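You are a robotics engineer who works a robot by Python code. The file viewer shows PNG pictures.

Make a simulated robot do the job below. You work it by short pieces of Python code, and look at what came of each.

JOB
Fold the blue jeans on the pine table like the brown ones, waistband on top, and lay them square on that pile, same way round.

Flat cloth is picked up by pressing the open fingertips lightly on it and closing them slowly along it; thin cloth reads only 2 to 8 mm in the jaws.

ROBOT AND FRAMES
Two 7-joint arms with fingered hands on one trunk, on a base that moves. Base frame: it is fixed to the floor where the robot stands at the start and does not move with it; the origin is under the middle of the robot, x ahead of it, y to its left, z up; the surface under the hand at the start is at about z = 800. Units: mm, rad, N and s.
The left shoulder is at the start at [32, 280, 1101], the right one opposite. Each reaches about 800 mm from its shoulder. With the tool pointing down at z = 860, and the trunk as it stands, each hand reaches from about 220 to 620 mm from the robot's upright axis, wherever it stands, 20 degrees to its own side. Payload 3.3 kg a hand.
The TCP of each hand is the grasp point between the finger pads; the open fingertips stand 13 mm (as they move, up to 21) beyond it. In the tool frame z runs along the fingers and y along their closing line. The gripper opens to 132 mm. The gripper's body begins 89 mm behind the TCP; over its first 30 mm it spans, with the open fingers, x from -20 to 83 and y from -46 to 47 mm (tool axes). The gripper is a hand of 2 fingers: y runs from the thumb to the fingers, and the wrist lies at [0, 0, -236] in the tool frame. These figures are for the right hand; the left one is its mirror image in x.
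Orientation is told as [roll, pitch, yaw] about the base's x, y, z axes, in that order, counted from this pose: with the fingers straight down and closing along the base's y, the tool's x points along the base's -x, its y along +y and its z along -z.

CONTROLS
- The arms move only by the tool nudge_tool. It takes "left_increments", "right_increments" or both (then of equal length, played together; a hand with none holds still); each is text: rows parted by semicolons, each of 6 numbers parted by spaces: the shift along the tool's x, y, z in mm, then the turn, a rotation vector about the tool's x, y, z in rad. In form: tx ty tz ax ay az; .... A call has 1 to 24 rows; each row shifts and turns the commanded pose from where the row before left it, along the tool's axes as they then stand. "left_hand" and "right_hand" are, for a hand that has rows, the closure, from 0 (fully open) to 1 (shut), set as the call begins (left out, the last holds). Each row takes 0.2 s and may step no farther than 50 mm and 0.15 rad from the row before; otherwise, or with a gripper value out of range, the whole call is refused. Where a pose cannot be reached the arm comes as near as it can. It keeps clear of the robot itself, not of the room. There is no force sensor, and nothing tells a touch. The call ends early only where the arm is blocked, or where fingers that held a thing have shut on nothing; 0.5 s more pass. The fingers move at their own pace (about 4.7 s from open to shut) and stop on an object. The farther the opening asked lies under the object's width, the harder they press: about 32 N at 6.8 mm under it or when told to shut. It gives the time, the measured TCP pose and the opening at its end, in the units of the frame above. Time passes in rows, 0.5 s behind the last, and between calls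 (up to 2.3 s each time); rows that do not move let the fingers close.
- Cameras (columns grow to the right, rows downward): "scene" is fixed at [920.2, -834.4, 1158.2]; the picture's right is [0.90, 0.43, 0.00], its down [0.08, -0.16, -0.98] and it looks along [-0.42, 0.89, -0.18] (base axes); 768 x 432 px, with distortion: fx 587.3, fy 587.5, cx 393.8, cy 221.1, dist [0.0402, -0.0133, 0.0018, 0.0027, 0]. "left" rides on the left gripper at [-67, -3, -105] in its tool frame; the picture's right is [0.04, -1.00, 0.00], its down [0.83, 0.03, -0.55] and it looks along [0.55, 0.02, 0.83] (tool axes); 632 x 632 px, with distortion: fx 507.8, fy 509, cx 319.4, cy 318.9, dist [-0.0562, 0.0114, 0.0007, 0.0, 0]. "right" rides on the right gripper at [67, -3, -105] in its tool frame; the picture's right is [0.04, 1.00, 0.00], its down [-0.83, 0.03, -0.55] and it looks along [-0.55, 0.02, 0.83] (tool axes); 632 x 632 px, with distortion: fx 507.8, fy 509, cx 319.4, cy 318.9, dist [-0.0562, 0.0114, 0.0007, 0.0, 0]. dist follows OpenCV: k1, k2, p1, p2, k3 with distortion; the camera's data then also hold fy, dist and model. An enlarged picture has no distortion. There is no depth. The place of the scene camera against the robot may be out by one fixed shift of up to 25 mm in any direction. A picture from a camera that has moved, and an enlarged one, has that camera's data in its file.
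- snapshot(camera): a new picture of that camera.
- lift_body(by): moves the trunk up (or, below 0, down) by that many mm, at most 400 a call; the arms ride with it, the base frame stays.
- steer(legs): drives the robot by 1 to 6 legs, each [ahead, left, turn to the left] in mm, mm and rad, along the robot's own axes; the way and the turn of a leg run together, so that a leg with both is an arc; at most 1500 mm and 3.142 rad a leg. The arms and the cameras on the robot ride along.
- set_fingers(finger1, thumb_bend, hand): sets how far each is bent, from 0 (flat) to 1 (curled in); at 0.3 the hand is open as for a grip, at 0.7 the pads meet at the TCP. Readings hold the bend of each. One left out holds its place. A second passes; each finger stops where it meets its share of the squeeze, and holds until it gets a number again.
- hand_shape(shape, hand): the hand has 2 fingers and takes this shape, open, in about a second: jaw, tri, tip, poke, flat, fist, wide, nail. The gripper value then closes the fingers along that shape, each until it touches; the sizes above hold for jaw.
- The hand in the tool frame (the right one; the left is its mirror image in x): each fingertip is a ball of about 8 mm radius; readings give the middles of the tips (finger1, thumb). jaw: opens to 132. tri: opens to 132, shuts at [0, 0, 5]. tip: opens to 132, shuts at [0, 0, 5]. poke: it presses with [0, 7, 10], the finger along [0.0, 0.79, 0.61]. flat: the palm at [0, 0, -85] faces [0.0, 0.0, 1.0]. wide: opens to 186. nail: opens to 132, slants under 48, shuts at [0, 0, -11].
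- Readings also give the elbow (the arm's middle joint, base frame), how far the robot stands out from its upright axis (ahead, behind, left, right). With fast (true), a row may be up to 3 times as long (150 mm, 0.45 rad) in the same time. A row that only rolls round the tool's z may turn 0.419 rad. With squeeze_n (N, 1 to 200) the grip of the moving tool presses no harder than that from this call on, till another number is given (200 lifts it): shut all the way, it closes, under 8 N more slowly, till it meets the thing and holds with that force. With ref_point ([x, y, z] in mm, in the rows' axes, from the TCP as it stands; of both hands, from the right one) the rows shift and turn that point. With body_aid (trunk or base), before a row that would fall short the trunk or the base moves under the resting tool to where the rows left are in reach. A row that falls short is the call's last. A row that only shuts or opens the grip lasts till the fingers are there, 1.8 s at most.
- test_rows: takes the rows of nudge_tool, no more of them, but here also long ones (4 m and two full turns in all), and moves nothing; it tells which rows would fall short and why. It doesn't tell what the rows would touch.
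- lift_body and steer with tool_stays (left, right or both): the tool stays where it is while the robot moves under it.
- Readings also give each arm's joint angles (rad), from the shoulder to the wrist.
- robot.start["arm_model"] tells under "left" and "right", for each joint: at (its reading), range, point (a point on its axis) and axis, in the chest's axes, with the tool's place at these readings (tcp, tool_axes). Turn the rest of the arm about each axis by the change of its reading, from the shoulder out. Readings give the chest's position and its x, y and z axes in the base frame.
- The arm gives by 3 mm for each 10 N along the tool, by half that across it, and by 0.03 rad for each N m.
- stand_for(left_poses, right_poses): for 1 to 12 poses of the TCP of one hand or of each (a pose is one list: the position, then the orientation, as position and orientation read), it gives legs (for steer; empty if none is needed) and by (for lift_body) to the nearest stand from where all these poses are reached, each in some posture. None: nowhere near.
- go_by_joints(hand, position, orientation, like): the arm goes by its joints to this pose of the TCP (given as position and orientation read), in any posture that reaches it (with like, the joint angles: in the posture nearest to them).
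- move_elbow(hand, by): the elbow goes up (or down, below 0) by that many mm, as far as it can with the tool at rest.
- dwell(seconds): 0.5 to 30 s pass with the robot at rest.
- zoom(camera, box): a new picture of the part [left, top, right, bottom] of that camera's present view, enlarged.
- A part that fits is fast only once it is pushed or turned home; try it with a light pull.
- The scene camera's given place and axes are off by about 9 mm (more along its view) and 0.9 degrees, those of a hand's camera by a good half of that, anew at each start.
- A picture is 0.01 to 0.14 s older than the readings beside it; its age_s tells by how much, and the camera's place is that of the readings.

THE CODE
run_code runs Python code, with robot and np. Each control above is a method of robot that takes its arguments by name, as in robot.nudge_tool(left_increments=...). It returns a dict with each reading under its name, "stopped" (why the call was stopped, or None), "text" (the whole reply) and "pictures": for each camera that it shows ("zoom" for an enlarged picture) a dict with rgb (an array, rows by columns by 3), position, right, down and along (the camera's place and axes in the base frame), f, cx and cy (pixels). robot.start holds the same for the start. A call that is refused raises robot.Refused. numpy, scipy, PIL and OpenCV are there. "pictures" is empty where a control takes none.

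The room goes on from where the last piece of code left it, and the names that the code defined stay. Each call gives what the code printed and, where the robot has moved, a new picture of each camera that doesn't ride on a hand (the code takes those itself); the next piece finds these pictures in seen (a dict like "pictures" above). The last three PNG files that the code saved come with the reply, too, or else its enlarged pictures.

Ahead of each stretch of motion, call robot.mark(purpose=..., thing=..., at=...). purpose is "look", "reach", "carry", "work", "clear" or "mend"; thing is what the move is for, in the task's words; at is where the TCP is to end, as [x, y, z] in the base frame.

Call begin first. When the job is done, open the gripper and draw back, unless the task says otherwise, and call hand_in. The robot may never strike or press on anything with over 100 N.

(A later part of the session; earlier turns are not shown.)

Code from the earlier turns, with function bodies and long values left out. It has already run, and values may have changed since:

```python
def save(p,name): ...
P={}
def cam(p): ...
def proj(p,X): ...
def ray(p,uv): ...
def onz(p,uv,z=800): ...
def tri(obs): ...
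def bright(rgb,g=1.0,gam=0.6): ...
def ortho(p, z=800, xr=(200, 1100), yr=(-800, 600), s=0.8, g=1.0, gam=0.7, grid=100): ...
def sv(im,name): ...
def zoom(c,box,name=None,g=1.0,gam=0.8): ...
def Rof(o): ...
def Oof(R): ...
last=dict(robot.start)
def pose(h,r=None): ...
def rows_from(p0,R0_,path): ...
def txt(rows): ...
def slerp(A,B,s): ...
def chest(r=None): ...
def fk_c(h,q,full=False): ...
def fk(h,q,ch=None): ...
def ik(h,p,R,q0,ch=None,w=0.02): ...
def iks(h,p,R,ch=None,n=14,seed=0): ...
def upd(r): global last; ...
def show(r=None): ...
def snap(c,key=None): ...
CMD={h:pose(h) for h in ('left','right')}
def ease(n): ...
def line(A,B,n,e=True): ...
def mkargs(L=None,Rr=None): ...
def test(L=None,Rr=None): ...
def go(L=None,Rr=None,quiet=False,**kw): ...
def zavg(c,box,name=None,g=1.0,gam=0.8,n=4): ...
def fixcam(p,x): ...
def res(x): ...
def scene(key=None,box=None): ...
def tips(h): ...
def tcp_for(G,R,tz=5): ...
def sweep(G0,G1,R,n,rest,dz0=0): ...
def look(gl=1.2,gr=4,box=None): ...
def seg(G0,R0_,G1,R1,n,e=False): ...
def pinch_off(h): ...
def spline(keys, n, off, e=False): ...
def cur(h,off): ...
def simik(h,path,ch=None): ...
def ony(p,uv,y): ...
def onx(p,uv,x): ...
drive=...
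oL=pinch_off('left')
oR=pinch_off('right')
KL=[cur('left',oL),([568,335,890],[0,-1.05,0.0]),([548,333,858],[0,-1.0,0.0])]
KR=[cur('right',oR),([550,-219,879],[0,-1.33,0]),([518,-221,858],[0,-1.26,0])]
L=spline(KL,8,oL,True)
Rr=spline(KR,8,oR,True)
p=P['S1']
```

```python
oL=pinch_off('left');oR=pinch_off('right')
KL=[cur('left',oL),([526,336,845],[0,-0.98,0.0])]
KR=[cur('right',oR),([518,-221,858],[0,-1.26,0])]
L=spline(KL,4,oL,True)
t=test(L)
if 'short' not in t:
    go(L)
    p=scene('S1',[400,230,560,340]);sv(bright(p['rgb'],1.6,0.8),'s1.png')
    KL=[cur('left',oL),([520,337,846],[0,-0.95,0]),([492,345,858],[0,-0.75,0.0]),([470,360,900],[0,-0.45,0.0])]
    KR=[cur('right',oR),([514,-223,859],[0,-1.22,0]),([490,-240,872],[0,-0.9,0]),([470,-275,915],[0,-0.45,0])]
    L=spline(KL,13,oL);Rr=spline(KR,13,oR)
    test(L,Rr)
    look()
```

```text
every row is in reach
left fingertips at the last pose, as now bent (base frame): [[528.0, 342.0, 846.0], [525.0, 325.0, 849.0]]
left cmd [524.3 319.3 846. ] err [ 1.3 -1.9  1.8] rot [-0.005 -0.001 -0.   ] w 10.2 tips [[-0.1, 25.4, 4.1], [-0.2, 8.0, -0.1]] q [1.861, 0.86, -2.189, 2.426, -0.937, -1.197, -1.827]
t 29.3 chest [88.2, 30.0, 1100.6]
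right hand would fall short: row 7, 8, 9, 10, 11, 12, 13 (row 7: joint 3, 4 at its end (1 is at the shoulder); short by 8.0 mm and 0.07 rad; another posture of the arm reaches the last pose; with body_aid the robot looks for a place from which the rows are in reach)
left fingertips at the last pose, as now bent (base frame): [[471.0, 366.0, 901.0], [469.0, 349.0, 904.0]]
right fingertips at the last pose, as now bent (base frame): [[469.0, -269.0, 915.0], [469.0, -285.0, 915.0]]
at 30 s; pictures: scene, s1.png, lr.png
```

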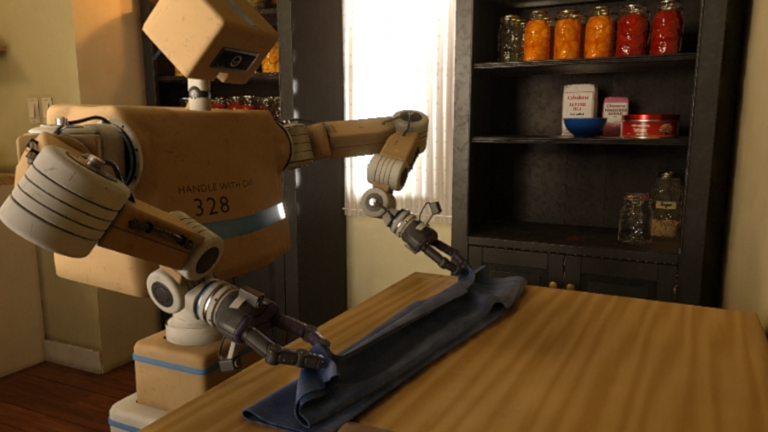

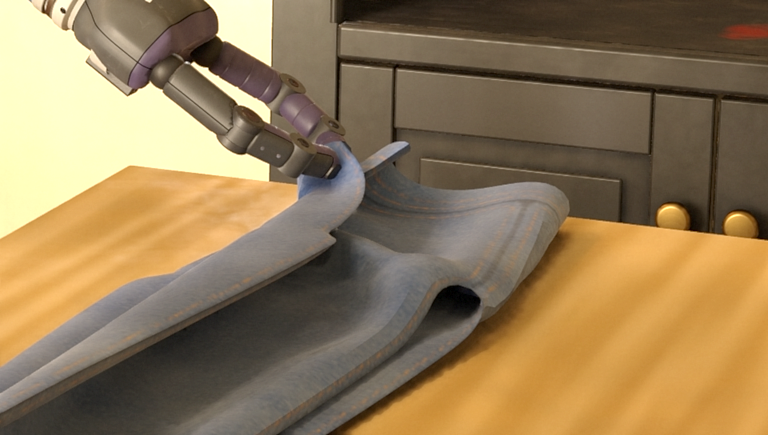

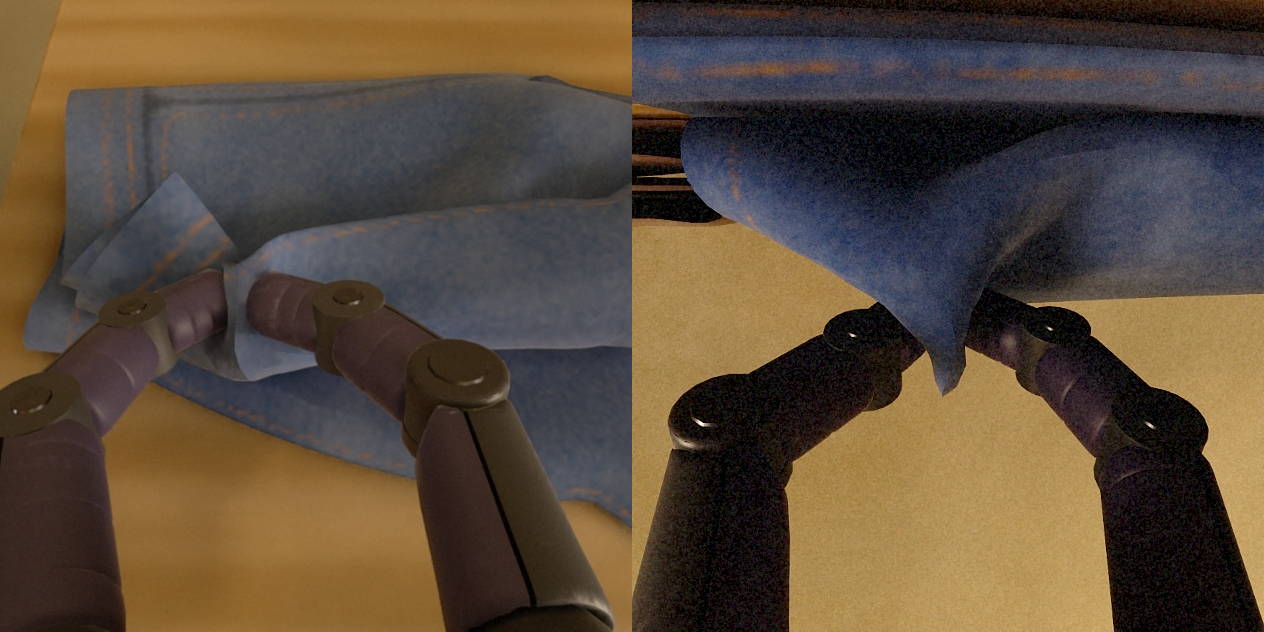

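```python
KL=[cur('left',oL),([522,337,846],[0,-0.96,0]),([495,345,858],[0,-0.75,0.0]),([472,360,905],[0,-0.4,0.0])]
ok=False
for KR in ([cur('right',oR),([517,-222,859],[0,-1.24,0]),([500,-245,872],[0,-1.0,0]),([485,-290,915],[0,-0.35,0])],
           [cur('right',oR),([517,-222,859],[0,-1.24,0]),([512,-245,880],[0,-0.9,0]),([495,-290,925],[0,-0.3,0])],
           [cur('right',oR),([518,-222,859],[0,-1.24,0]),([522,-250,890],[0,-0.85,0]),([500,-290,935],[0,-0.25,0])]):
    L=spline(KL,14,oL);Rr=spline(KR,14,oR)
    if 'short' not in test(L,Rr): ok=True;break
if ok:
    robot.mark(purpose='clear',thing='blue jeans, folded leg on leg',at=Rr[-1][0].round().tolist())
    go(L,Rr,left_hand=0.5,right_hand=0.5)
    look(box=[230,220,600,432])
```

```text
right hand would fall short: row 8, 9, 10, 11, 12, 13, 14 (row 8: joint 4 at its end (1 is at the shoulder); short by 6.0 mm and 0.052 rad; another posture of the arm reaches the last pose; with body_aid the robot looks for a place from which the rows are in reach)
left fingertips at the last pose, as now bent (base frame): [[473.0, 366.0, 906.0], [472.0, 349.0, 909.0]]
right fingertips at the last pose, as now bent (base frame): [[484.0, -284.0, 915.0], [484.0, -300.0, 915.0]]
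right hand would fall short: row 12, 13, 14 (row 12: joint 6 at its end (1 is at the shoulder); short by 14.0 mm and 0.122 rad; another posture of the arm reaches the last pose; with body_aid the robot looks for a place from which the rows are in reach)
left fingertips at the last pose, as now bent (base frame): [[473.0, 366.0, 906.0], [472.0, 349.0, 909.0]]
right fingertips at the last pose, as now bent (base frame): [[494.0, -284.0, 925.0], [494.0, -300.0, 925.0]]
right hand would fall short: row 8, 11, 12, 13, 14 (row 8: joint 4 at its end (1 is at the shoulder); short by 8.0 mm and 0.07 rad; another posture of the arm reaches the last pose; with body_aid the robot looks for a place from which the rows are in reach)
left fingertips at the last pose, as now bent (base frame): [[473.0, 366.0, 906.0], [472.0, 349.0, 909.0]]
right fingertips at the last pose, as now bent (base frame): [[499.0, -284.0, 935.0], [499.0, -300.0, 935.0]]
at 30 s; pictures: scene
```

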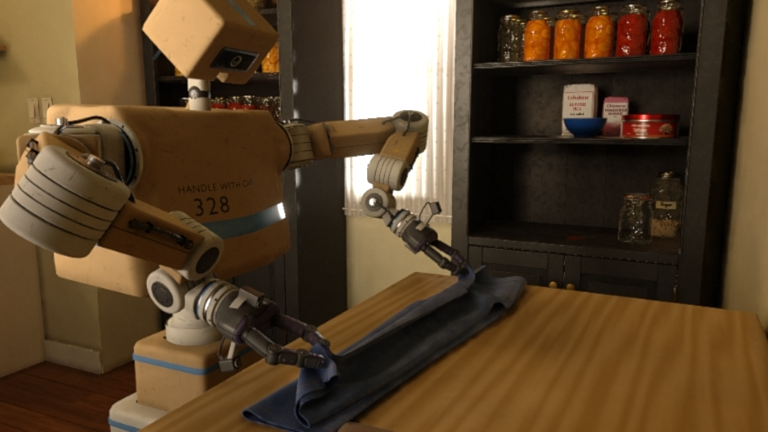

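```python
import itertools
good=[]
for yaw,xm,zm,pm in itertools.product((0.25,0.5,0.75),(495,510),(880,900),(-1.05,-0.8)):
    KR=[cur('right',oR),([516,-223,859],[0,-1.24,yaw*0.25]),([xm,-245,zm],[0,pm,yaw]),([490,-285,925],[0,-0.3,yaw*0.6])]
    Rr=spline(KR,14,oR)
    t=robot.test_rows(**mkargs(None,Rr))['text']
    print(yaw,xm,zm,pm,t.split('\n')[0][:110])
    if 'short' not in t: good.append(KR)
```

```text
0.25 495 880 -1.05 right hand would fall short: row 8, 9, 10, 11, 12, 13, 14 (row 8: joint 3, 4 at its end (1 is at the shoulder)
0.25 495 880 -0.8 right hand would fall short: row 7, 8, 9, 10, 11, 12, 13, 14 (row 7: joint 3, 4 at its end (1 is at the should
0.25 495 900 -1.05 right hand would fall short: row 7, 8, 9, 10, 11, 12, 13, 14 (row 7: joint 4 at its end (1 is at the shoulder)
0.25 495 900 -0.8 right hand would fall short: row 7, 8, 9, 10, 11, 12, 13, 14 (row 7: joint 3, 4 at its end (1 is at the should
0.25 510 880 -1.05 right hand would fall short: row 9, 10, 11, 12, 13, 14 (row 9: joint 3, 4, 5 at its end (1 is at the shoulder)
0.25 510 880 -0.8 right hand would fall short: row 8, 9, 10, 11, 12, 13, 14 (row 8: joint 3, 4, 5 at its end (1 is at the should
0.25 510 900 -1.05 right hand would fall short: row 8, 9, 10, 11, 12, 13, 14 (row 8: joint 3, 4 at its end (1 is at the shoulder)
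0.25 510 900 -0.8 right hand would fall short: row 7, 8, 9, 10, 11, 12, 13, 14 (row 7: joint 3, 4 at its end (1 is at the should
0.5 495 880 -1.05 right hand would fall short: row 7, 8, 9, 10, 11, 12, 13, 14 (row 7: joint 3, 5 at its end (1 is at the should
0.5 495 880 -0.8 right hand would fall short: row 7, 8, 9, 10, 11, 12, 13, 14 (row 7: joint 3, 4, 5 at its end (1 is at the sho
0.5 495 900 -1.05 right hand would fall short: row 7, 8, 9, 10, 11, 12, 13, 14 (row 7: joint 3, 4, 5 at its end (1 is at the sho
0.5 495 900 -0.8 right hand would fall short: row 7, 8, 9, 10, 11, 12, 13, 14 (row 7: joint 3, 4, 5 at its end (1 is at the sho
0.5 510 880 -1.05 right hand would fall short: row 7, 8, 9, 10, 11, 12, 13, 14 (row 7: joint 3, 5 at its end (1 is at the should
0.5 510 880 -0.8 right hand would fall short: row 7, 8, 9, 10, 11, 12, 13, 14 (row 7: joint 3, 4, 5 at its end (1 is at the sho
0.5 510 900 -1.05 right hand would fall short: row 7, 8, 9, 10, 11, 12, 13, 14 (row 7: joint 3, 5 at its end (1 is at the should
0.5 510 900 -0.8 right hand would fall short: row 7, 8, 9, 10, 11, 12, 13, 14 (row 7: joint 3, 4, 5 at its end (1 is at the sho
0.75 495 880 -1.05 right hand would fall short: row 6, 7, 8, 9, 10, 11, 12, 13, 14 (row 6: joint 3, 5 at its end (1 is at the sho
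0.75 495 880 -0.8 right hand would fall short: row 6, 7, 8, 9, 10, 11, 12, 13, 14 (row 6: joint 3, 5 at its end (1 is at the sho
0.75 495 900 -1.05 right hand would fall short: row 6, 7, 8, 9, 10, 11, 12, 13, 14 (row 6: joint 3, 5 at its end (1 is at the sho
0.75 495 900 -0.8 right hand would fall short: row 6, 7, 8, 9, 10, 11, 12, 13, 14 (row 6: joint 3, 5 at its end (1 is at the sho
0.75 510 880 -1.05 right hand would fall short: row 6, 7, 8, 9, 10, 11, 12, 13, 14 (row 6: joint 3, 5 at its end (1 is at the sho
0.75 510 880 -0.8 right hand would fall short: row 6, 7, 8, 9, 10, 11, 12, 13, 14 (row 6: joint 3, 5 at its end (1 is at the sho
0.75 510 900 -1.05 right hand would fall short: row 6, 7, 8, 9, 10, 11, 12, 13, 14 (row 6: joint 3, 5 at its end (1 is at the sho
0.75 510 900 -0.8 right hand would fall short: row 6, 7, 8, 9, 10, 11, 12, 13, 14 (row 6: joint 3, 5 at its end (1 is at the sho
at 30 s; pictures: scene
```

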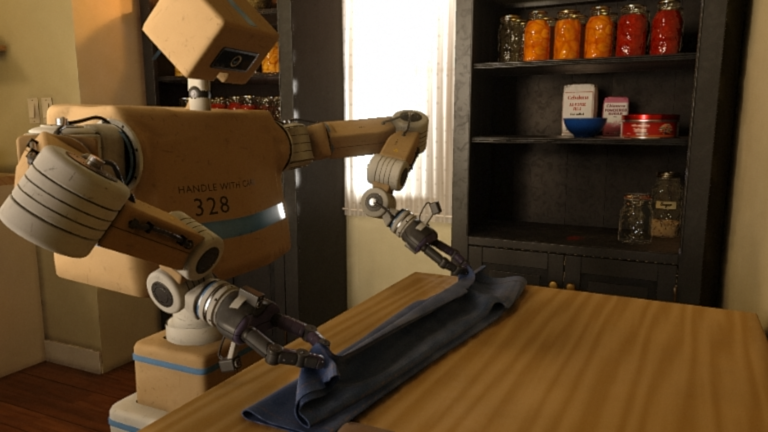

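```python
good=[]
for yaw,xm,zm,pm in itertools.product((-0.2,-0.4,-0.6),(485,505),(875,),(-1.05,-0.8)):
    KR=[cur('right',oR),([516,-221,859],[0,-1.24,yaw*0.25]),([xm,-222,zm],[0,pm,yaw]),([480,-245,915],[0,-0.3,yaw*0.6])]
    Rr=spline(KR,14,oR)
    t=robot.test_rows(**mkargs(None,Rr))['text']
    print(yaw,xm,zm,pm,t.split('\n')[0][:130])
    if 'short' not in t: good.append(KR)
```

```text
-0.2 485 875 -1.05 right hand would fall short: row 9, 10, 11, 12, 13, 14 (row 9: joint 4 at its end (1 is at the shoulder); short by 10.0 mm and 0.0
-0.2 485 875 -0.8 right hand would fall short: row 8, 9, 10, 11, 14 (row 8: joint 4 at its end (1 is at the shoulder); short by 9.0 mm and 0.105 rad
-0.2 505 875 -1.05 right hand would fall short: row 12, 13, 14 (row 12: joint 4, 6 at its end (1 is at the shoulder); short by 11.0 mm and 0.157 rad;
-0.2 505 875 -0.8 right hand would fall short: row 11, 12, 13, 14 (row 11: joint 6 at its end (1 is at the shoulder); short by 10.0 mm and 0.105 rad
-0.4 485 875 -1.05 right hand would fall short: row 8, 9, 10, 11, 12, 13, 14 (row 8: joint 6 at its end (1 is at the shoulder); short by 5.0 mm and 0
-0.4 485 875 -0.8 right hand would fall short: row 9, 10, 11, 12, 13, 14 (row 9: joint 6 at its end (1 is at the shoulder); short by 8.0 mm and 0.12
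-0.4 505 875 -1.05 right hand would fall short: row 9, 10, 11, 12, 13, 14 (row 9: joint 6 at its end (1 is at the shoulder); short by 4.0 mm and 0.05
-0.4 505 875 -0.8 right hand would fall short: row 9, 10, 11, 12, 13, 14 (row 9: joint 6 at its end (1 is at the shoulder); short by 4.0 mm and 0.08
-0.6 485 875 -1.05 right hand would fall short: row 7, 8, 9, 10, 11, 12, 13, 14 (row 7: joint 6 at its end (1 is at the shoulder); short by 7.0 mm an
-0.6 485 875 -0.8 right hand would fall short: row 7, 8, 9, 10, 12, 13, 14 (row 7: joint 6 at its end (1 is at the shoulder); short by 4.0 mm and 0.
-0.6 505 875 -1.05 right hand would fall short: row 7, 8, 9, 10, 11, 12, 13, 14 (row 7: joint 6 at its end (1 is at the shoulder); short by 3.0 mm an
-0.6 505 875 -0.8 right hand would fall short: row 8, 9, 10, 11, 12, 13, 14 (row 8: joint 6 at its end (1 is at the shoulder); short by 7.0 mm and 0
at 30 s; pictures: scene
```

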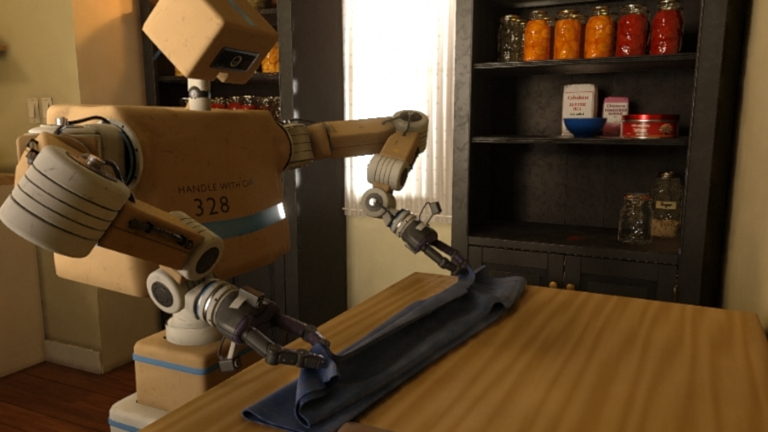

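```python
robot.mark(purpose='clear',thing='blue jeans, folded leg on leg',at=[444,-219,860])
go([CMD['left']],[CMD['right']],left_hand=0.6,right_hand=0.6)
p=scene('S1',[230,220,600,432]);sv(bright(p['rgb'],1.3,0.85),'s1.png')
drive([[-70,0,0]])
look(box=[230,220,600,432])
```

```text
left cmd [524.3 319.3 846. ] err [ 1.2 -1.6  2.2] rot [-0.005  0.001  0.002] w 51.0 tips [[-0.3, 34.4, 6.5], [-0.9, -35.0, 4.6]] q [1.864, 0.859, -2.189, 2.426, -0.942, -1.192, -1.82]
right cmd [ 513.6 -219.2  859.9] err [-1.7 -1.9  0.3] rot [ 0.007 -0.004  0.008] w 53.8 tips [[0.0, 35.4, 5.0], [0.4, -34.7, 5.0]] q [1.593, 0.709, -2.161, 2.438, -0.864, -1.751, 1.297]
t 31.7 chest [88.1, 30.0, 1100.6]
None 33.3 [-2.1, 30.1, -0.005] L [458.346 317.602 846.211] R [ 445.593 -220.313  858.473] 51.0 53.8
at 33 s; pictures: scene, s1.png, lr.png, s.png
```

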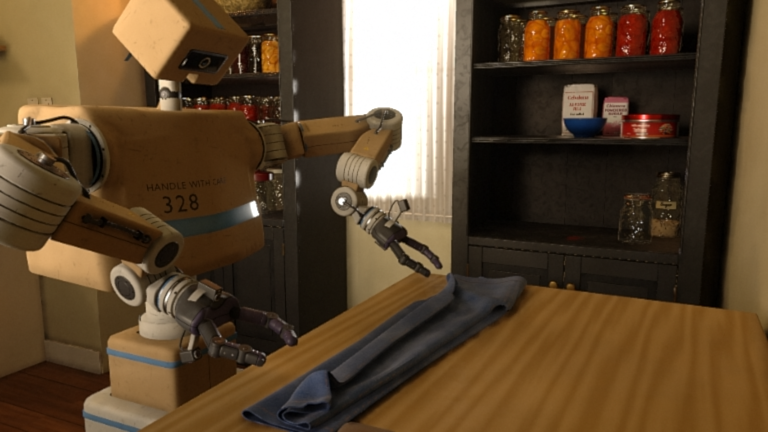

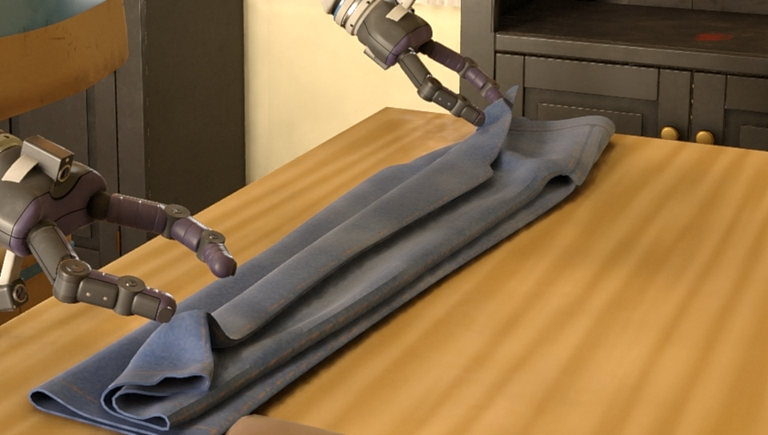

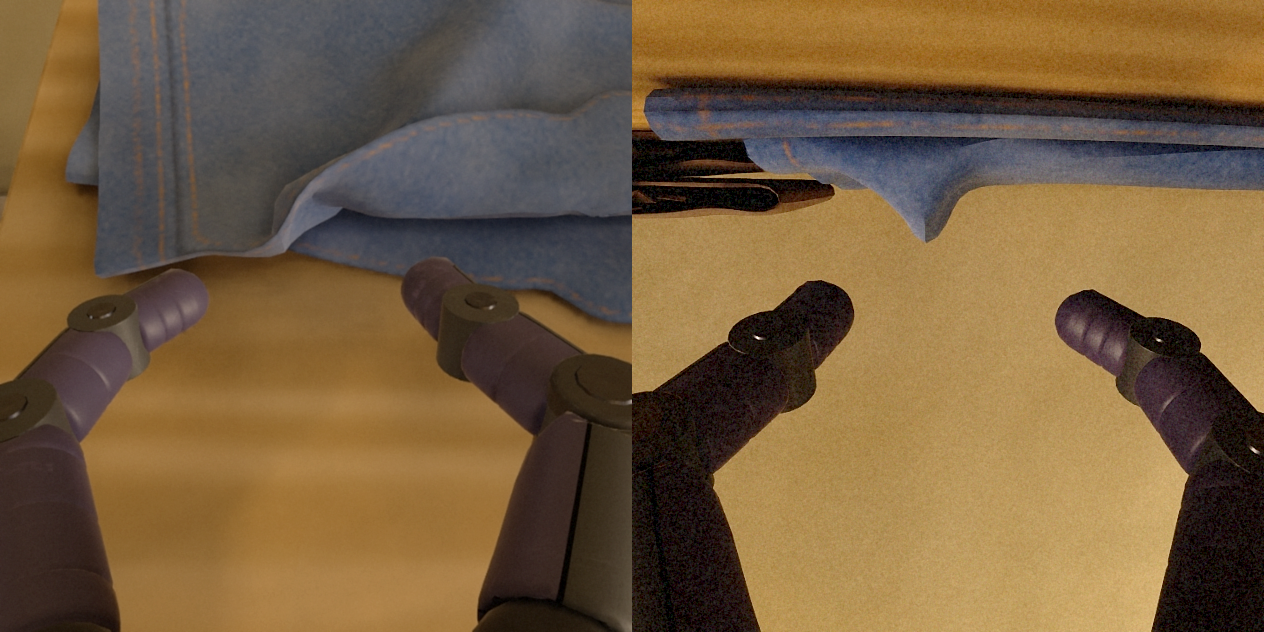

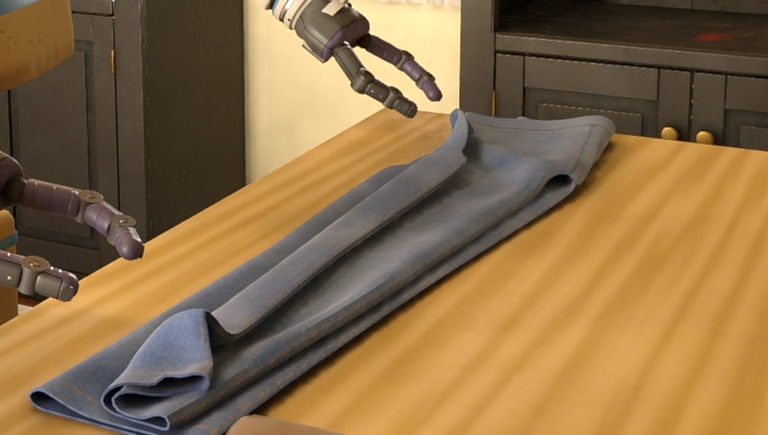

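```python
pa=scene('Sa',[235,345,385,432]);sv(bright(pa['rgb'],1.7,0.8),'s1.png')
pb=scene('Sb',[380,255,540,350]);sv(bright(pb['rgb'],1.7,0.8),'s2.png')
pc=zavg('right',[0,50,420,270],'z1.png',3,0.75)
```

```text
at 33 s; pictures: s1.png, s2.png, z1.png
```

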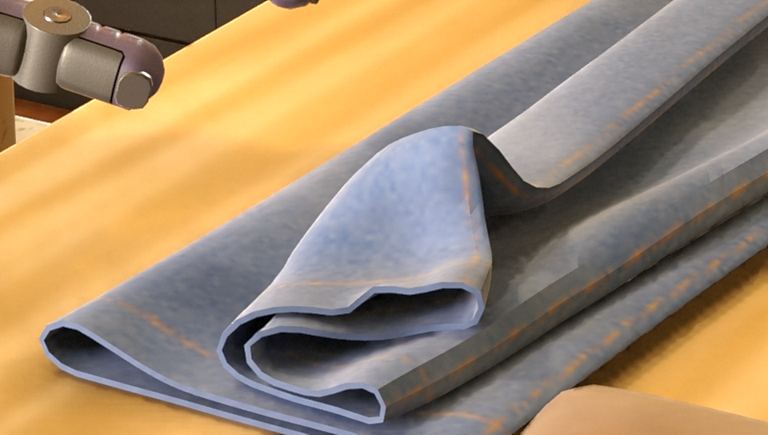

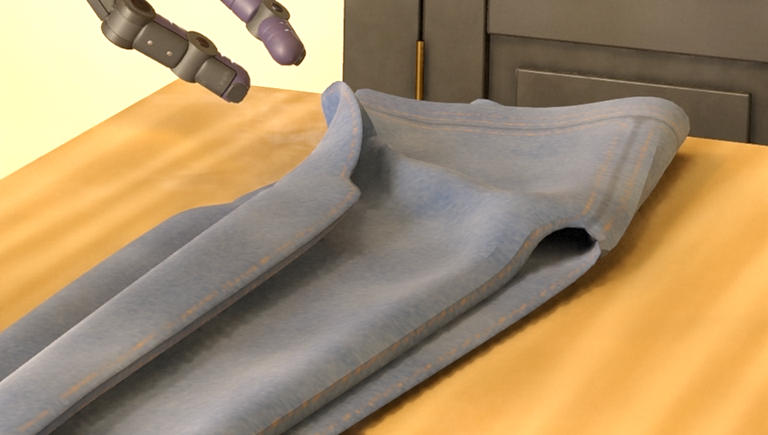

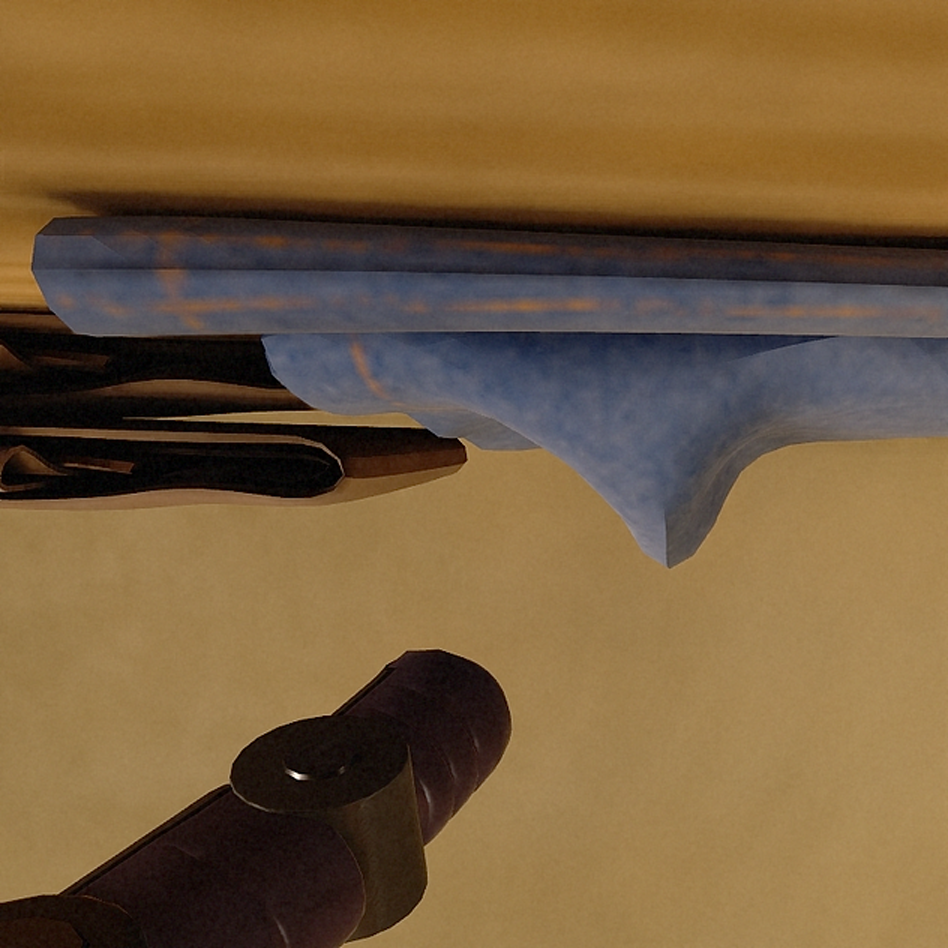

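```python
o5=np.array([0,0,5.])
print(cur('left',o5),cur('right',o5),last['left_joint angles'],last['right_joint angles'])
for bulge,zm in itertools.product((460,490,520),(890,915)):
    KL=[cur('left',o5),([460,260,895],[0,-0.55,0]),([445,185,935],[0,0,0])]
    KR=[cur('right',o5),([bulge,-185,zm],[0,-0.65,0]),([445,-135,935],[0,0,0])]
    L=spline(KL,14,o5);Rr=spline(KR,14,o5)
    t=robot.test_rows(**mkargs(L,Rr))['text'];print(bulge,zm,[l[:150] for l in t.split('\n') if 'fingertips' not in l])
simik('right',Rr[1::2])
```

```text
(array([456.313, 319.51 , 843.813]), array([ 0.012, -0.982, -0.012])) (array([ 447.319, -218.862,  858.339]), array([-0.011, -1.254,  0.009])) [1.887, 0.819, -2.213, 2.429, -1.004, -1.197, -1.728] [1.593, 0.712, -2.155, 2.438, -0.859, -1.742, 1.285]
460 890 ['right hand would fall short: row 7, 8, 9, 10, 11, 12, 13, 14 (row 7: joint 6 at its end (1 is at the shoulder); short by 7.0 mm and 0.07 rad; another ']
460 915 ['right hand would fall short: row 6, 7, 8, 9, 10, 11, 12, 13, 14 (row 6: joint 6 at its end (1 is at the shoulder); short by 4.0 mm and 0.035 rad; anot']
490 890 ["right hand would fall short: row 3, 8, 9, 10, 11, 12, 13, 14 (row 3: the arm can't take that pose from this posture; short by 9.0 mm and 0.07 rad; ano"]
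490 915 ["right hand would fall short: row 2, 3, 8, 9, 10, 11, 12, 13, 14 (row 2: the arm can't take that pose from this posture; short by 4.0 mm and 0.017 rad;"]
520 890 ["right hand would fall short: row 2, 3, 4, 5, 6, 10, 11, 12, 13, 14 (row 2: the arm can't take that pose from this posture; short by 4.0 mm and 0.017 r"]
520 915 ["right hand would fall short: row 2, 3, 4, 5, 9, 10, 11, 12, 13, 14 (row 2: the arm can't take that pose from this posture; short by 6.0 mm and 0.035 r"]
right [ 473. -210.  879.] 0.2 0.13 [ 0.72  0.87 -1.02  2.38 -0.09 -1.44 -0.26] [ 168. -459.  946.]
right [ 499. -201.  897.] 0.2 0.26 [ 0.54  0.4  -0.61  2.26  0.45 -1.69 -1.31] [ 178. -350.  867.]
right [ 515. -191.  913.] 0.2 0.09 [ 0.69  0.2  -0.47  2.09  0.38 -1.92 -1.44] [ 221. -297.  883.]
right [ 515. -179.  924.] 16.8 0.0 [ 0.75 -0.03 -0.23  1.92  0.01 -2.01 -1.35] [ 238. -237.  893.]
right [ 500. -165.  932.] 54.4 0.0 [ 0.83 -0.09 -0.21  1.72  0.   -2.01 -1.35] [ 252. -220.  911.]
right [ 475. -150.  937.] 104.1 0.0 [ 1.12 -0.19 -0.16  1.15 -0.   -2.01 -1.33] [ 294. -192.  987.]
right [ 445. -135.  940.] 73.1 0.0 [ 1.68 -0.16  0.41  0.03 -1.23 -2.01 -0.16] [ 319. -216. 1142.]
at 33 s; pictures: scene
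```

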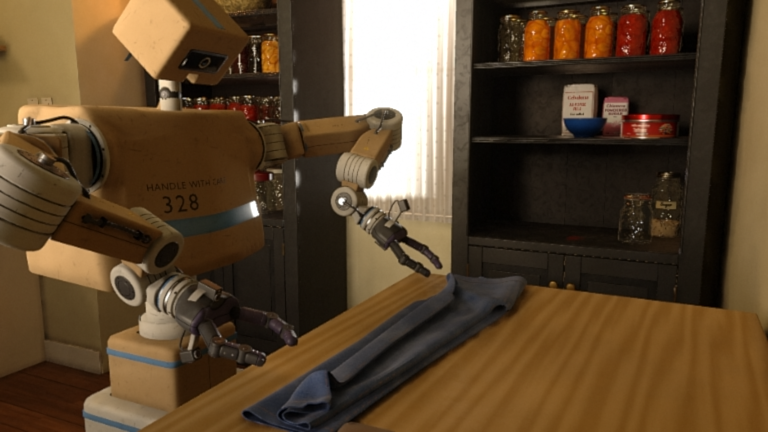

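```python
def jpath(h,target,qlike,n):
    q1,e,a,m,_=ik(h,target[0],target[1],qlike);q0=np.array(last[h+'_joint angles'])
    p0,R0f,_,_=fk(h,q0);d0=CMD[h][0]-p0;dR=CMD[h][1]@R0f.T
    out=[]
    for s in ease(n):
        p,R,_,_=fk(h,q0+(q1-q0)*s);out.append((p+d0*(1-s),slerp(dR,np.eye(3),s)@R))
    out[-1]=target
    return out,q1
TR=(np.array([445,-135,940.]),Rof([0,0,0]))
Rr,q1=jpath('right',TR,[2.3,0.3,-2.2,1.5,-1.2,0.6,1.1],14);print(q1)
for p,R in Rr:print(p.round(),Oof(R).round(2))
test(None,Rr)
```

```text
[ 2.313  0.121 -2.214  1.428 -1.134  0.743  1.245]
[ 452. -212.  849.] [-0.07 -1.2   0.08]
[ 463. -206.  836.] [-0.11 -1.12  0.15]
[ 475. -200.  823.] [-0.15 -1.03  0.21]
[ 486. -196.  812.] [-0.17 -0.93  0.24]
[ 495. -194.  805.] [-0.18 -0.82  0.26]
[ 501. -193.  804.] [-0.19 -0.7   0.25]
[ 504. -193.  809.] [-0.18 -0.59  0.23]
[ 502. -191.  820.] [-0.17 -0.47  0.2 ]
[ 497. -187.  836.] [-0.15 -0.37  0.16]
[ 488. -180.  856.] [-0.12 -0.27  0.12]
[ 478. -170.  879.] [-0.09 -0.19  0.08]
[ 466. -158.  902.] [-0.06 -0.11  0.04]
[ 454. -146.  923.] [-0.03 -0.05  0.02]
[ 445. -135.  940.] [0. 0. 0.]
every row is in reach
right fingertips at the last pose, as now bent (base frame): [[442.0, -102.0, 937.0], [443.0, -172.0, 936.0]]
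at 33 s; pictures: scene
```

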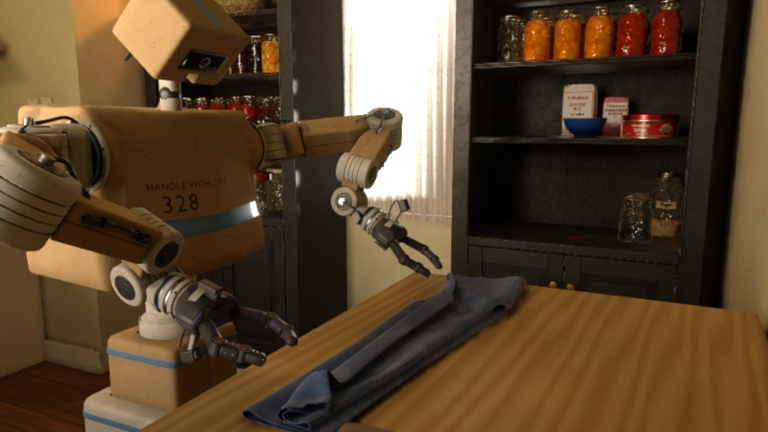

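```python
base=Rr;cand=None
for zs_ in ([860,861,862,864,866,869,873,879,887,897,908,920,931,940],[862,866,870,875,880,886,892,899,906,913,920,927,934,940]):
  for kx in (0.5,1.0):
    path=[(np.array([445+(p[0]-445)*kx,p[1],z]),R) for (p,R),z in zip(base,zs_)]
    t=robot.test_rows(**mkargs(None,path))['text'];print(zs_[4],kx,t.split('\n')[0][:160])
    if 'short' not in t and (cand is None or zs_[4]==880 and kx==0.5):cand=path
print(cand is not None)
```

```text
866 0.5 right hand would fall short: row 4, 5, 6, 10, 11, 12, 13, 14 (row 4: the arm can't take that pose from this posture; short by 6.0 mm and 0.087 rad; another post
866 1.0 right hand would fall short: row 3, 4, 5, 6, 7, 8, 12, 13, 14 (row 3: the arm can't take that pose from this posture; short by 10.0 mm and 0.07 rad; another pos
880 0.5 right hand would fall short: row 4, 5, 9, 10, 11, 12, 13, 14 (row 4: the arm can't take that pose from this posture; short by 7.0 mm and 0.087 rad; another post
880 1.0 right hand would fall short: row 3, 4, 5, 6, 7, 11, 12, 13, 14 (row 3: the arm can't take that pose from this posture; short by 10.0 mm and 0.07 rad; another po
False
at 33 s; pictures: scene
```

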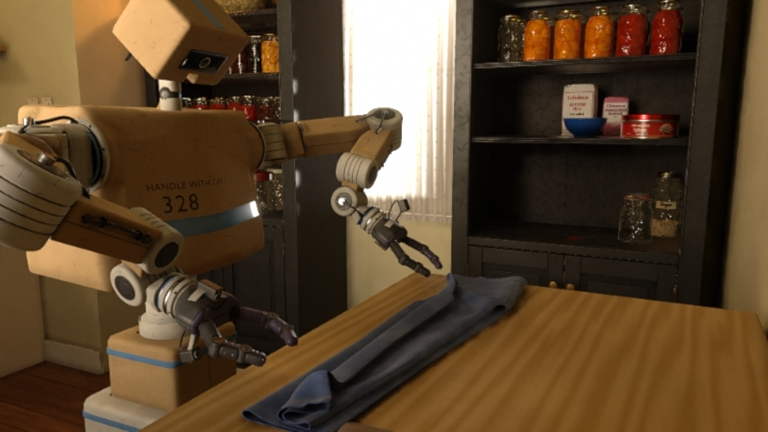

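```python
cands=[]
for k1,k2 in itertools.product((([495,-218,882],[0,-1.35,0]),([500,-215,880],[0,-1.26,0.1]),([490,-218,885],[0,-1.4,0.15])),(([530,-195,925],[0,-1.0,0]),([540,-195,905],[0,-0.95,0.2]),([535,-200,925],[0,-1.2,0.1]))):
    KR=[cur('right',o5),k1,k2,([525,-160,935],[0,-0.5,0.05]),([490,-135,935],[0,0,0])]
    Rr=spline(KR,18,o5)
    t=robot.test_rows(**mkargs(None,Rr))['text'];print(k1,k2,t.split('\n')[0][:140])
    if 'short' not in t:cands.append(KR)
```

```text
([495, -218, 882], [0, -1.35, 0]) ([530, -195, 925], [0, -1.0, 0]) right hand would fall short: row 8, 13, 14, 15, 16, 17, 18 (row 8: the arm can't take that pose from this posture; short by 12.0 mm and 0.08
([495, -218, 882], [0, -1.35, 0]) ([540, -195, 905], [0, -0.95, 0.2]) right hand would fall short: row 7, 8, 9, 10, 11, 12 (row 7: joint 3, 5 at its end (1 is at the shoulder); short by 13.0 mm and 0.105 rad; a
([495, -218, 882], [0, -1.35, 0]) ([535, -200, 925], [0, -1.2, 0.1]) right hand would fall short: row 8, 9, 10, 11, 12, 13, 14, 15, 16, 17, 18 (row 8: joint 3, 5 at its end (1 is at the shoulder); short by 5.0
([500, -215, 880], [0, -1.26, 0.1]) ([530, -195, 925], [0, -1.0, 0]) right hand would fall short: row 6, 7, 8, 9, 10, 11, 12 (row 6: joint 3, 5 at its end (1 is at the shoulder); short by 8.0 mm and 0.017 rad;
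([500, -215, 880], [0, -1.26, 0.1]) ([540, -195, 905], [0, -0.95, 0.2]) right hand would fall short: row 6, 7, 8, 9, 10, 11, 12, 13 (row 6: joint 3, 5 at its end (1 is at the shoulder); short by 13.0 mm and 0.052
([500, -215, 880], [0, -1.26, 0.1]) ([535, -200, 925], [0, -1.2, 0.1]) right hand would fall short: row 7, 8, 9, 10, 11, 12, 13, 14, 15, 16, 17, 18 (row 7: joint 3, 5 at its end (1 is at the shoulder); short by 
([490, -218, 885], [0, -1.4, 0.15]) ([530, -195, 925], [0, -1.0, 0]) right hand would fall short: row 7, 8, 9, 10, 11, 12, 13, 14, 15, 16, 17, 18 (row 7: joint 3, 5 at its end (1 is at the shoulder); short by 
([490, -218, 885], [0, -1.4, 0.15]) ([540, -195, 905], [0, -0.95, 0.2]) right hand would fall short: row 6, 7, 8, 9, 10, 11, 12 (row 6: joint 3, 5 at its end (1 is at the shoulder); short by 8.0 mm and 0.052 rad;
([490, -218, 885], [0, -1.4, 0.15]) ([535, -200, 925], [0, -1.2, 0.1]) right hand would fall short: row 8, 9, 10, 11, 12, 13, 14, 15, 16, 17, 18 (row 8: joint 3, 5 at its end (1 is at the shoulder); short by 11.
at 33 s; pictures: scene
```

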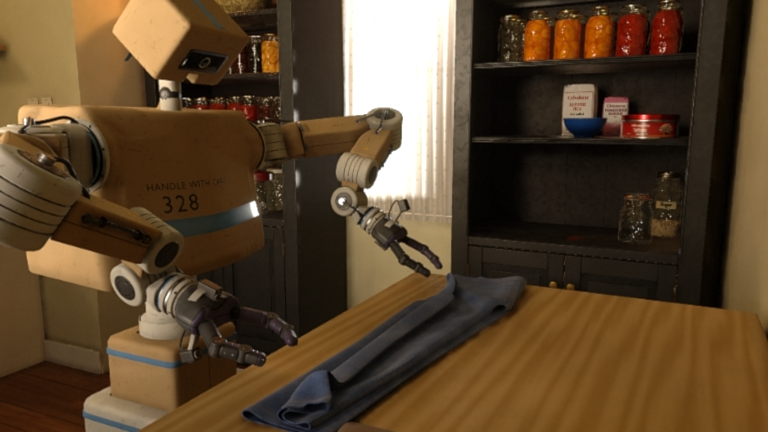

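```python
robot.mark(purpose='mend',thing='turned-back edge of the upper leg of the blue jeans',at=[590,-135,950])
def lift(by,**kw):
    P0={h:pose(h) for h in CMD}
    r=upd(robot.lift_body(by=by,**kw))
    for h in CMD:
        p,R=pose(h);CMD[h]=(p+(CMD[h][0]-P0[h][0]),R@P0[h][1].T@CMD[h][1])
    print(r['stopped'],r['time'],r['chest position'],r['chest axes'][0],pose('left')[0],pose('right')[0]);return r
lift(85)
TR=(np.array([445,-135,975.]),Rof([0,0,0]));TL=(np.array([445,185,975.]),Rof([0,0,0]))
Rr,q1=jpath('right',TR,[2.3,0.3,-2.2,1.5,-1.2,0.6,1.1],16)
L=line(CMD['left'],TL,16)
print([p.round().tolist() for p,R in Rr]);test(L,Rr)
```

```text
None 34.8 [9.9, 30.4, 1185.9] [0.9995, -0.0047, -0.0313] [453.7 317.9 933.4] [ 440.9 -220.7  944.6]
[[447.0, -212.0, 931.0], [452.0, -205.0, 916.0], [457.0, -197.0, 900.0], [460.0, -190.0, 884.0], [463.0, -184.0, 871.0], [464.0, -179.0, 861.0], [463.0, -176.0, 856.0], [462.0, -173.0, 856.0], [461.0, -170.0, 861.0], [459.0, -167.0, 872.0], [457.0, -163.0, 886.0], [454.0, -159.0, 904.0], [452.0, -153.0, 923.0], [449.0, -147.0, 942.0], [447.0, -140.0, 960.0], [445.0, -135.0, 975.0]]
every row is in reach
left fingertips at the last pose, as now bent (base frame): [[446.0, 217.0, 972.0], [446.0, 148.0, 973.0]]
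right fingertips at the last pose, as now bent (base frame): [[442.0, -102.0, 972.0], [443.0, -172.0, 972.0]]
at 35 s; pictures: scene
```

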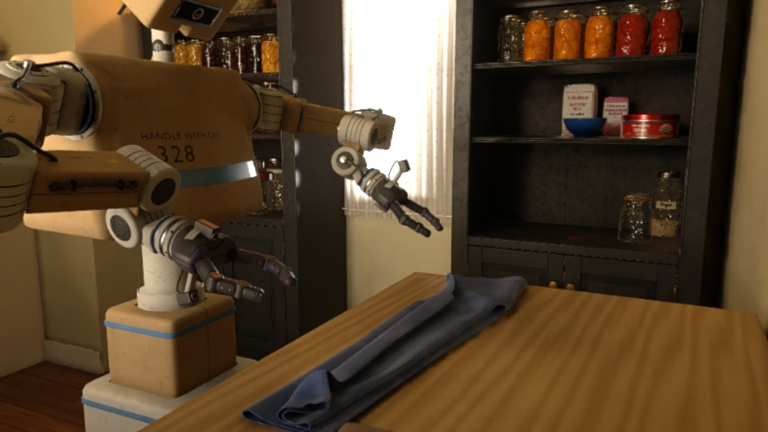

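```python
print(last['left_joint angles'],last['right_joint angles'],last['right_elbow'])
base=Rr
def minz(path): return min(min((p+R@np.array([0,s*74,5]))[2] for s in(-1,1))-9 for p,R in path)
zl_=np.linspace(CMD['right'][0][2],975,17)[1:]
best=None
for k in (0,0.25,0.5,0.75,1):
    path=[(np.array([p[0],p[1],z+(p[2]-z)*k]),R) for (p,R),z in zip(base,zl_)]
    t=robot.test_rows(**mkargs(L,path))['text'];print(k,round(minz(path)),t.split('\n')[0][:150])
    if 'short' not in t and best is None:best=path
print([Oof(R).round(2).tolist() for p,R in base])
if best is not None and minz(best)>835:
    go(L,best,left_hand=0,right_hand=0)
```

```text
[1.326, 0.96, -1.499, 2.4, -1.295, -1.183, -1.915] [1.178, 0.794, -1.611, 2.414, -1.297, -1.717, 1.319] [228.0, -439.0, 1094.0]
0 934 right hand would fall short: row 3, 4, 5, 6, 11, 12, 13, 14, 15, 16 (row 3: the arm can't take that pose from this posture; short by 7.0 mm and 0.07 r
0.25 914 right hand would fall short: row 4, 5, 10, 11, 12, 13, 14, 15, 16 (row 4: the arm can't take that pose from this posture; short by 7.0 mm and 0.087 ra
0.5 888 right hand would fall short: row 4, 10, 11, 12, 13, 14, 15, 16 (row 4: the arm can't take that pose from this posture; short by 9.0 mm and 0.087 rad; 
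0.75 863 right hand would fall short: row 9, 11, 12, 13, 14, 15, 16 (row 9: the arm would meet the robot's body; short by 5.0 mm and 0.105 rad; another posture
1 837 every row is in reach
[[-0.03, -1.19, 0.04], [-0.05, -1.11, 0.08], [-0.07, -1.02, 0.11], [-0.08, -0.92, 0.13], [-0.09, -0.82, 0.15], [-0.09, -0.71, 0.15], [-0.09, -0.6, 0.16], [-0.09, -0.5, 0.15], [-0.09, -0.4, 0.13], [-0.08, -0.31, 0.11], [-0.07, -0.23, 0.09], [-0.06, -0.17, 0.07], [-0.04, -0.11, 0.05], [-0.03, -0.06, 0.03], [-0.01, -0.03, 0.01], [0.0, 0.0, 0.0]]
left cmd [445. 185. 975.] err [ 1.3 -1.3  3.5] rot [-0.005 -0.     0.003] w 131.4 tips [[0.4, 73.6, 5.2], [-0.1, -73.7, 4.9]] q [2.112, 0.157, -2.073, 1.421, -1.23, 0.559, -1.902]
right cmd [ 445. -135.  975.] err [-2.4 -1.7  1.6] rot [ 0.009 -0.005  0.007] w 131.0 tips [[0.0, 74.7, 5.4], [0.3, -74.9, 4.7]] q [2.094, 0.204, -2.037, 1.456, -1.26, 0.517, 1.21]
t 39.2 chest [11.3, 30.1, 1185.8]
at 39 s; pictures: scene
```

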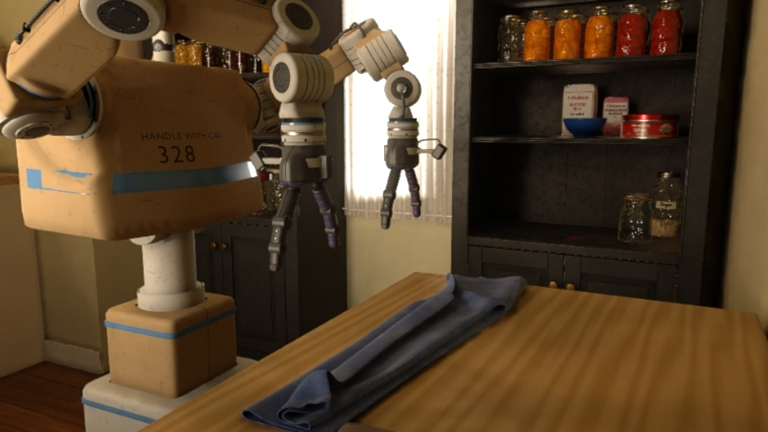

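```python
def savg(c,key,n=4):
    ps=[robot.snapshot(camera=c)['pictures'][c] for i in range(n)]
    p=dict(ps[0]);p['rgb']=np.mean([q['rgb'].astype(float) for q in ps],0);P[key]=p;return p
savg('right','r6');snap('left','l6')
robot.mark(purpose='mend',thing='turned-back edge of the upper leg of the blue jeans',at=[598,-135,975])
drive([[155,0,0.005]])
savg('right','r7');snap('left','l7')
sv(np.concatenate([bright(P['r6']['rgb'],3.5,0.75),bright(P['l7']['rgb'],1.3,0.8)],1),'lr.png')
sv(ortho(P['r6'],z=822,g=3.5,xr=(420,680),yr=(-350,100),s=2.5,grid=50),'o_r.png')
sv(ortho(P['l7'],z=822,g=1.3,xr=(420,680),yr=(0,450),s=2.5,grid=50),'o_l.png')
```

```text
None 41.4 [154.6, 27.8, 0.005] L [600.441 185.423 972.851] R [ 598.571 -134.656  971.249] 131.4 131.0
at 41 s; pictures: scene, lr.png, o_r.png, o_l.png
```

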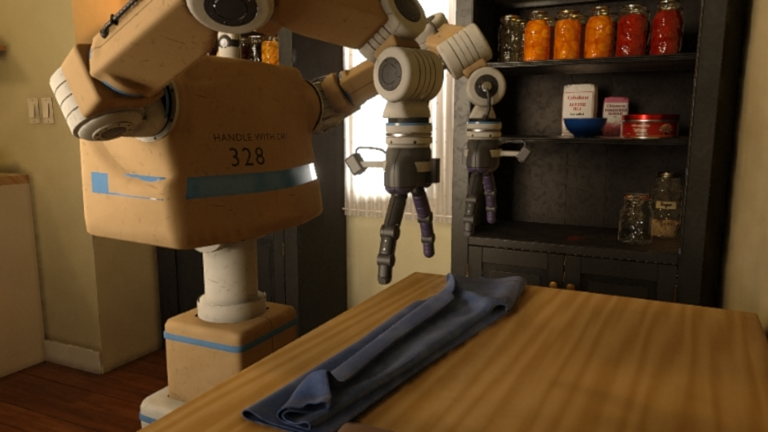

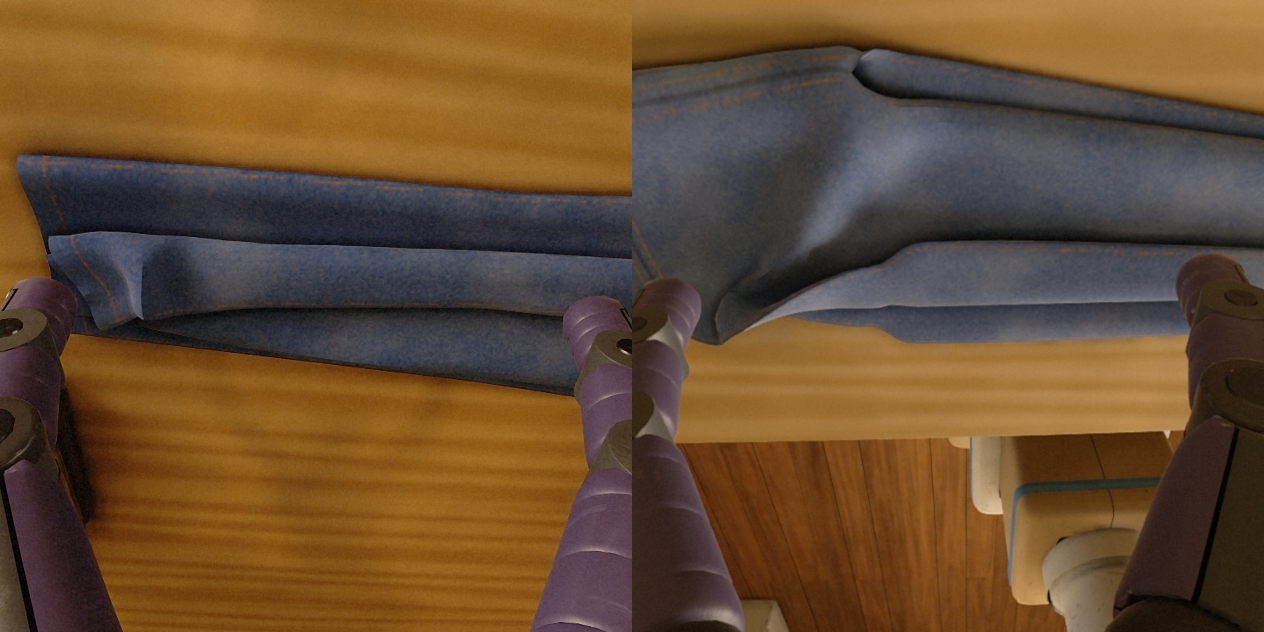

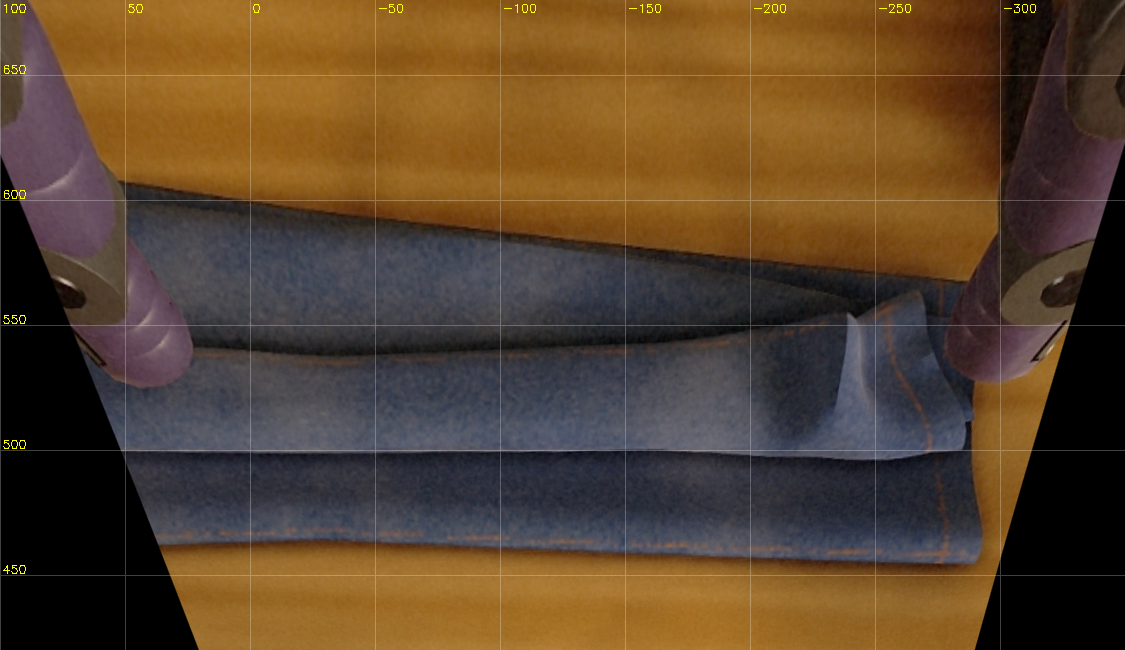

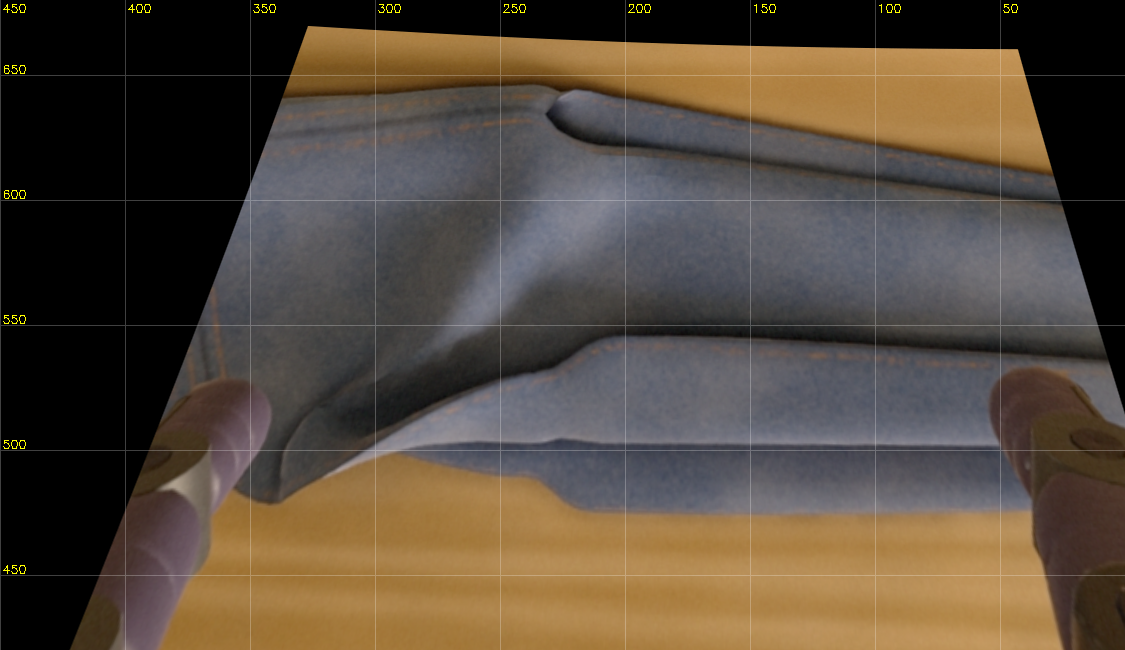

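```python
V=[0,0,0]
KL=[cur('left',o5),([592,150,880],V),([578,141,838],V),([564,141,825],V)]
KR=[cur('right',o5),([592,-121,880],V),([578,-117,838],V),([563,-117,825],V)]
L=spline(KL,9,o5);Rr=spline(KR,9,o5)
if 'short' not in test(L,Rr):
    robot.mark(purpose='mend',thing='rake the turned-back edge of the blue jeans flat',at=[450,-117,845])
    go(L,Rr)
    print(tips('left'),tips('right'))
    look(box=[230,250,560,432],gr=3.5)
```

```text
every row is in reach
left fingertips at the last pose, as now bent (base frame): [[566.0, 213.0, 829.0], [566.0, 65.0, 829.0]]
right fingertips at the last pose, as now bent (base frame): [[560.0, -43.0, 828.0], [562.0, -191.0, 826.0]]
left cmd [564. 141. 830.] err [ 1.8 -2.   3.3] rot [-0.005 -0.    -0.   ] w 131.4 tips [[0.4, 73.6, 5.2], [-0.1, -73.7, 4.9]] q [1.789, 0.058, -2.1, 1.471, -1.068, 0.234, -1.717]
right cmd [ 563. -117.  830.] err [-2.4 -0.4  1.7] rot [ 0.01  -0.005  0.012] w 131.0 tips [[0.0, 74.7, 5.4], [0.3, -74.9, 4.7]] q [1.787, 0.197, -2.086, 1.595, -1.077, 0.166, 1.382]
t 44.3 chest [165.7, 29.6, 1185.0]
[[565.4   212.573 827.732]
 [565.9    65.276 828.769]] [[ 559.726  -42.655  827.047]
 [ 561.225 -192.247  826.25 ]]
at 44 s; pictures: scene, lr.png, s.png
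```

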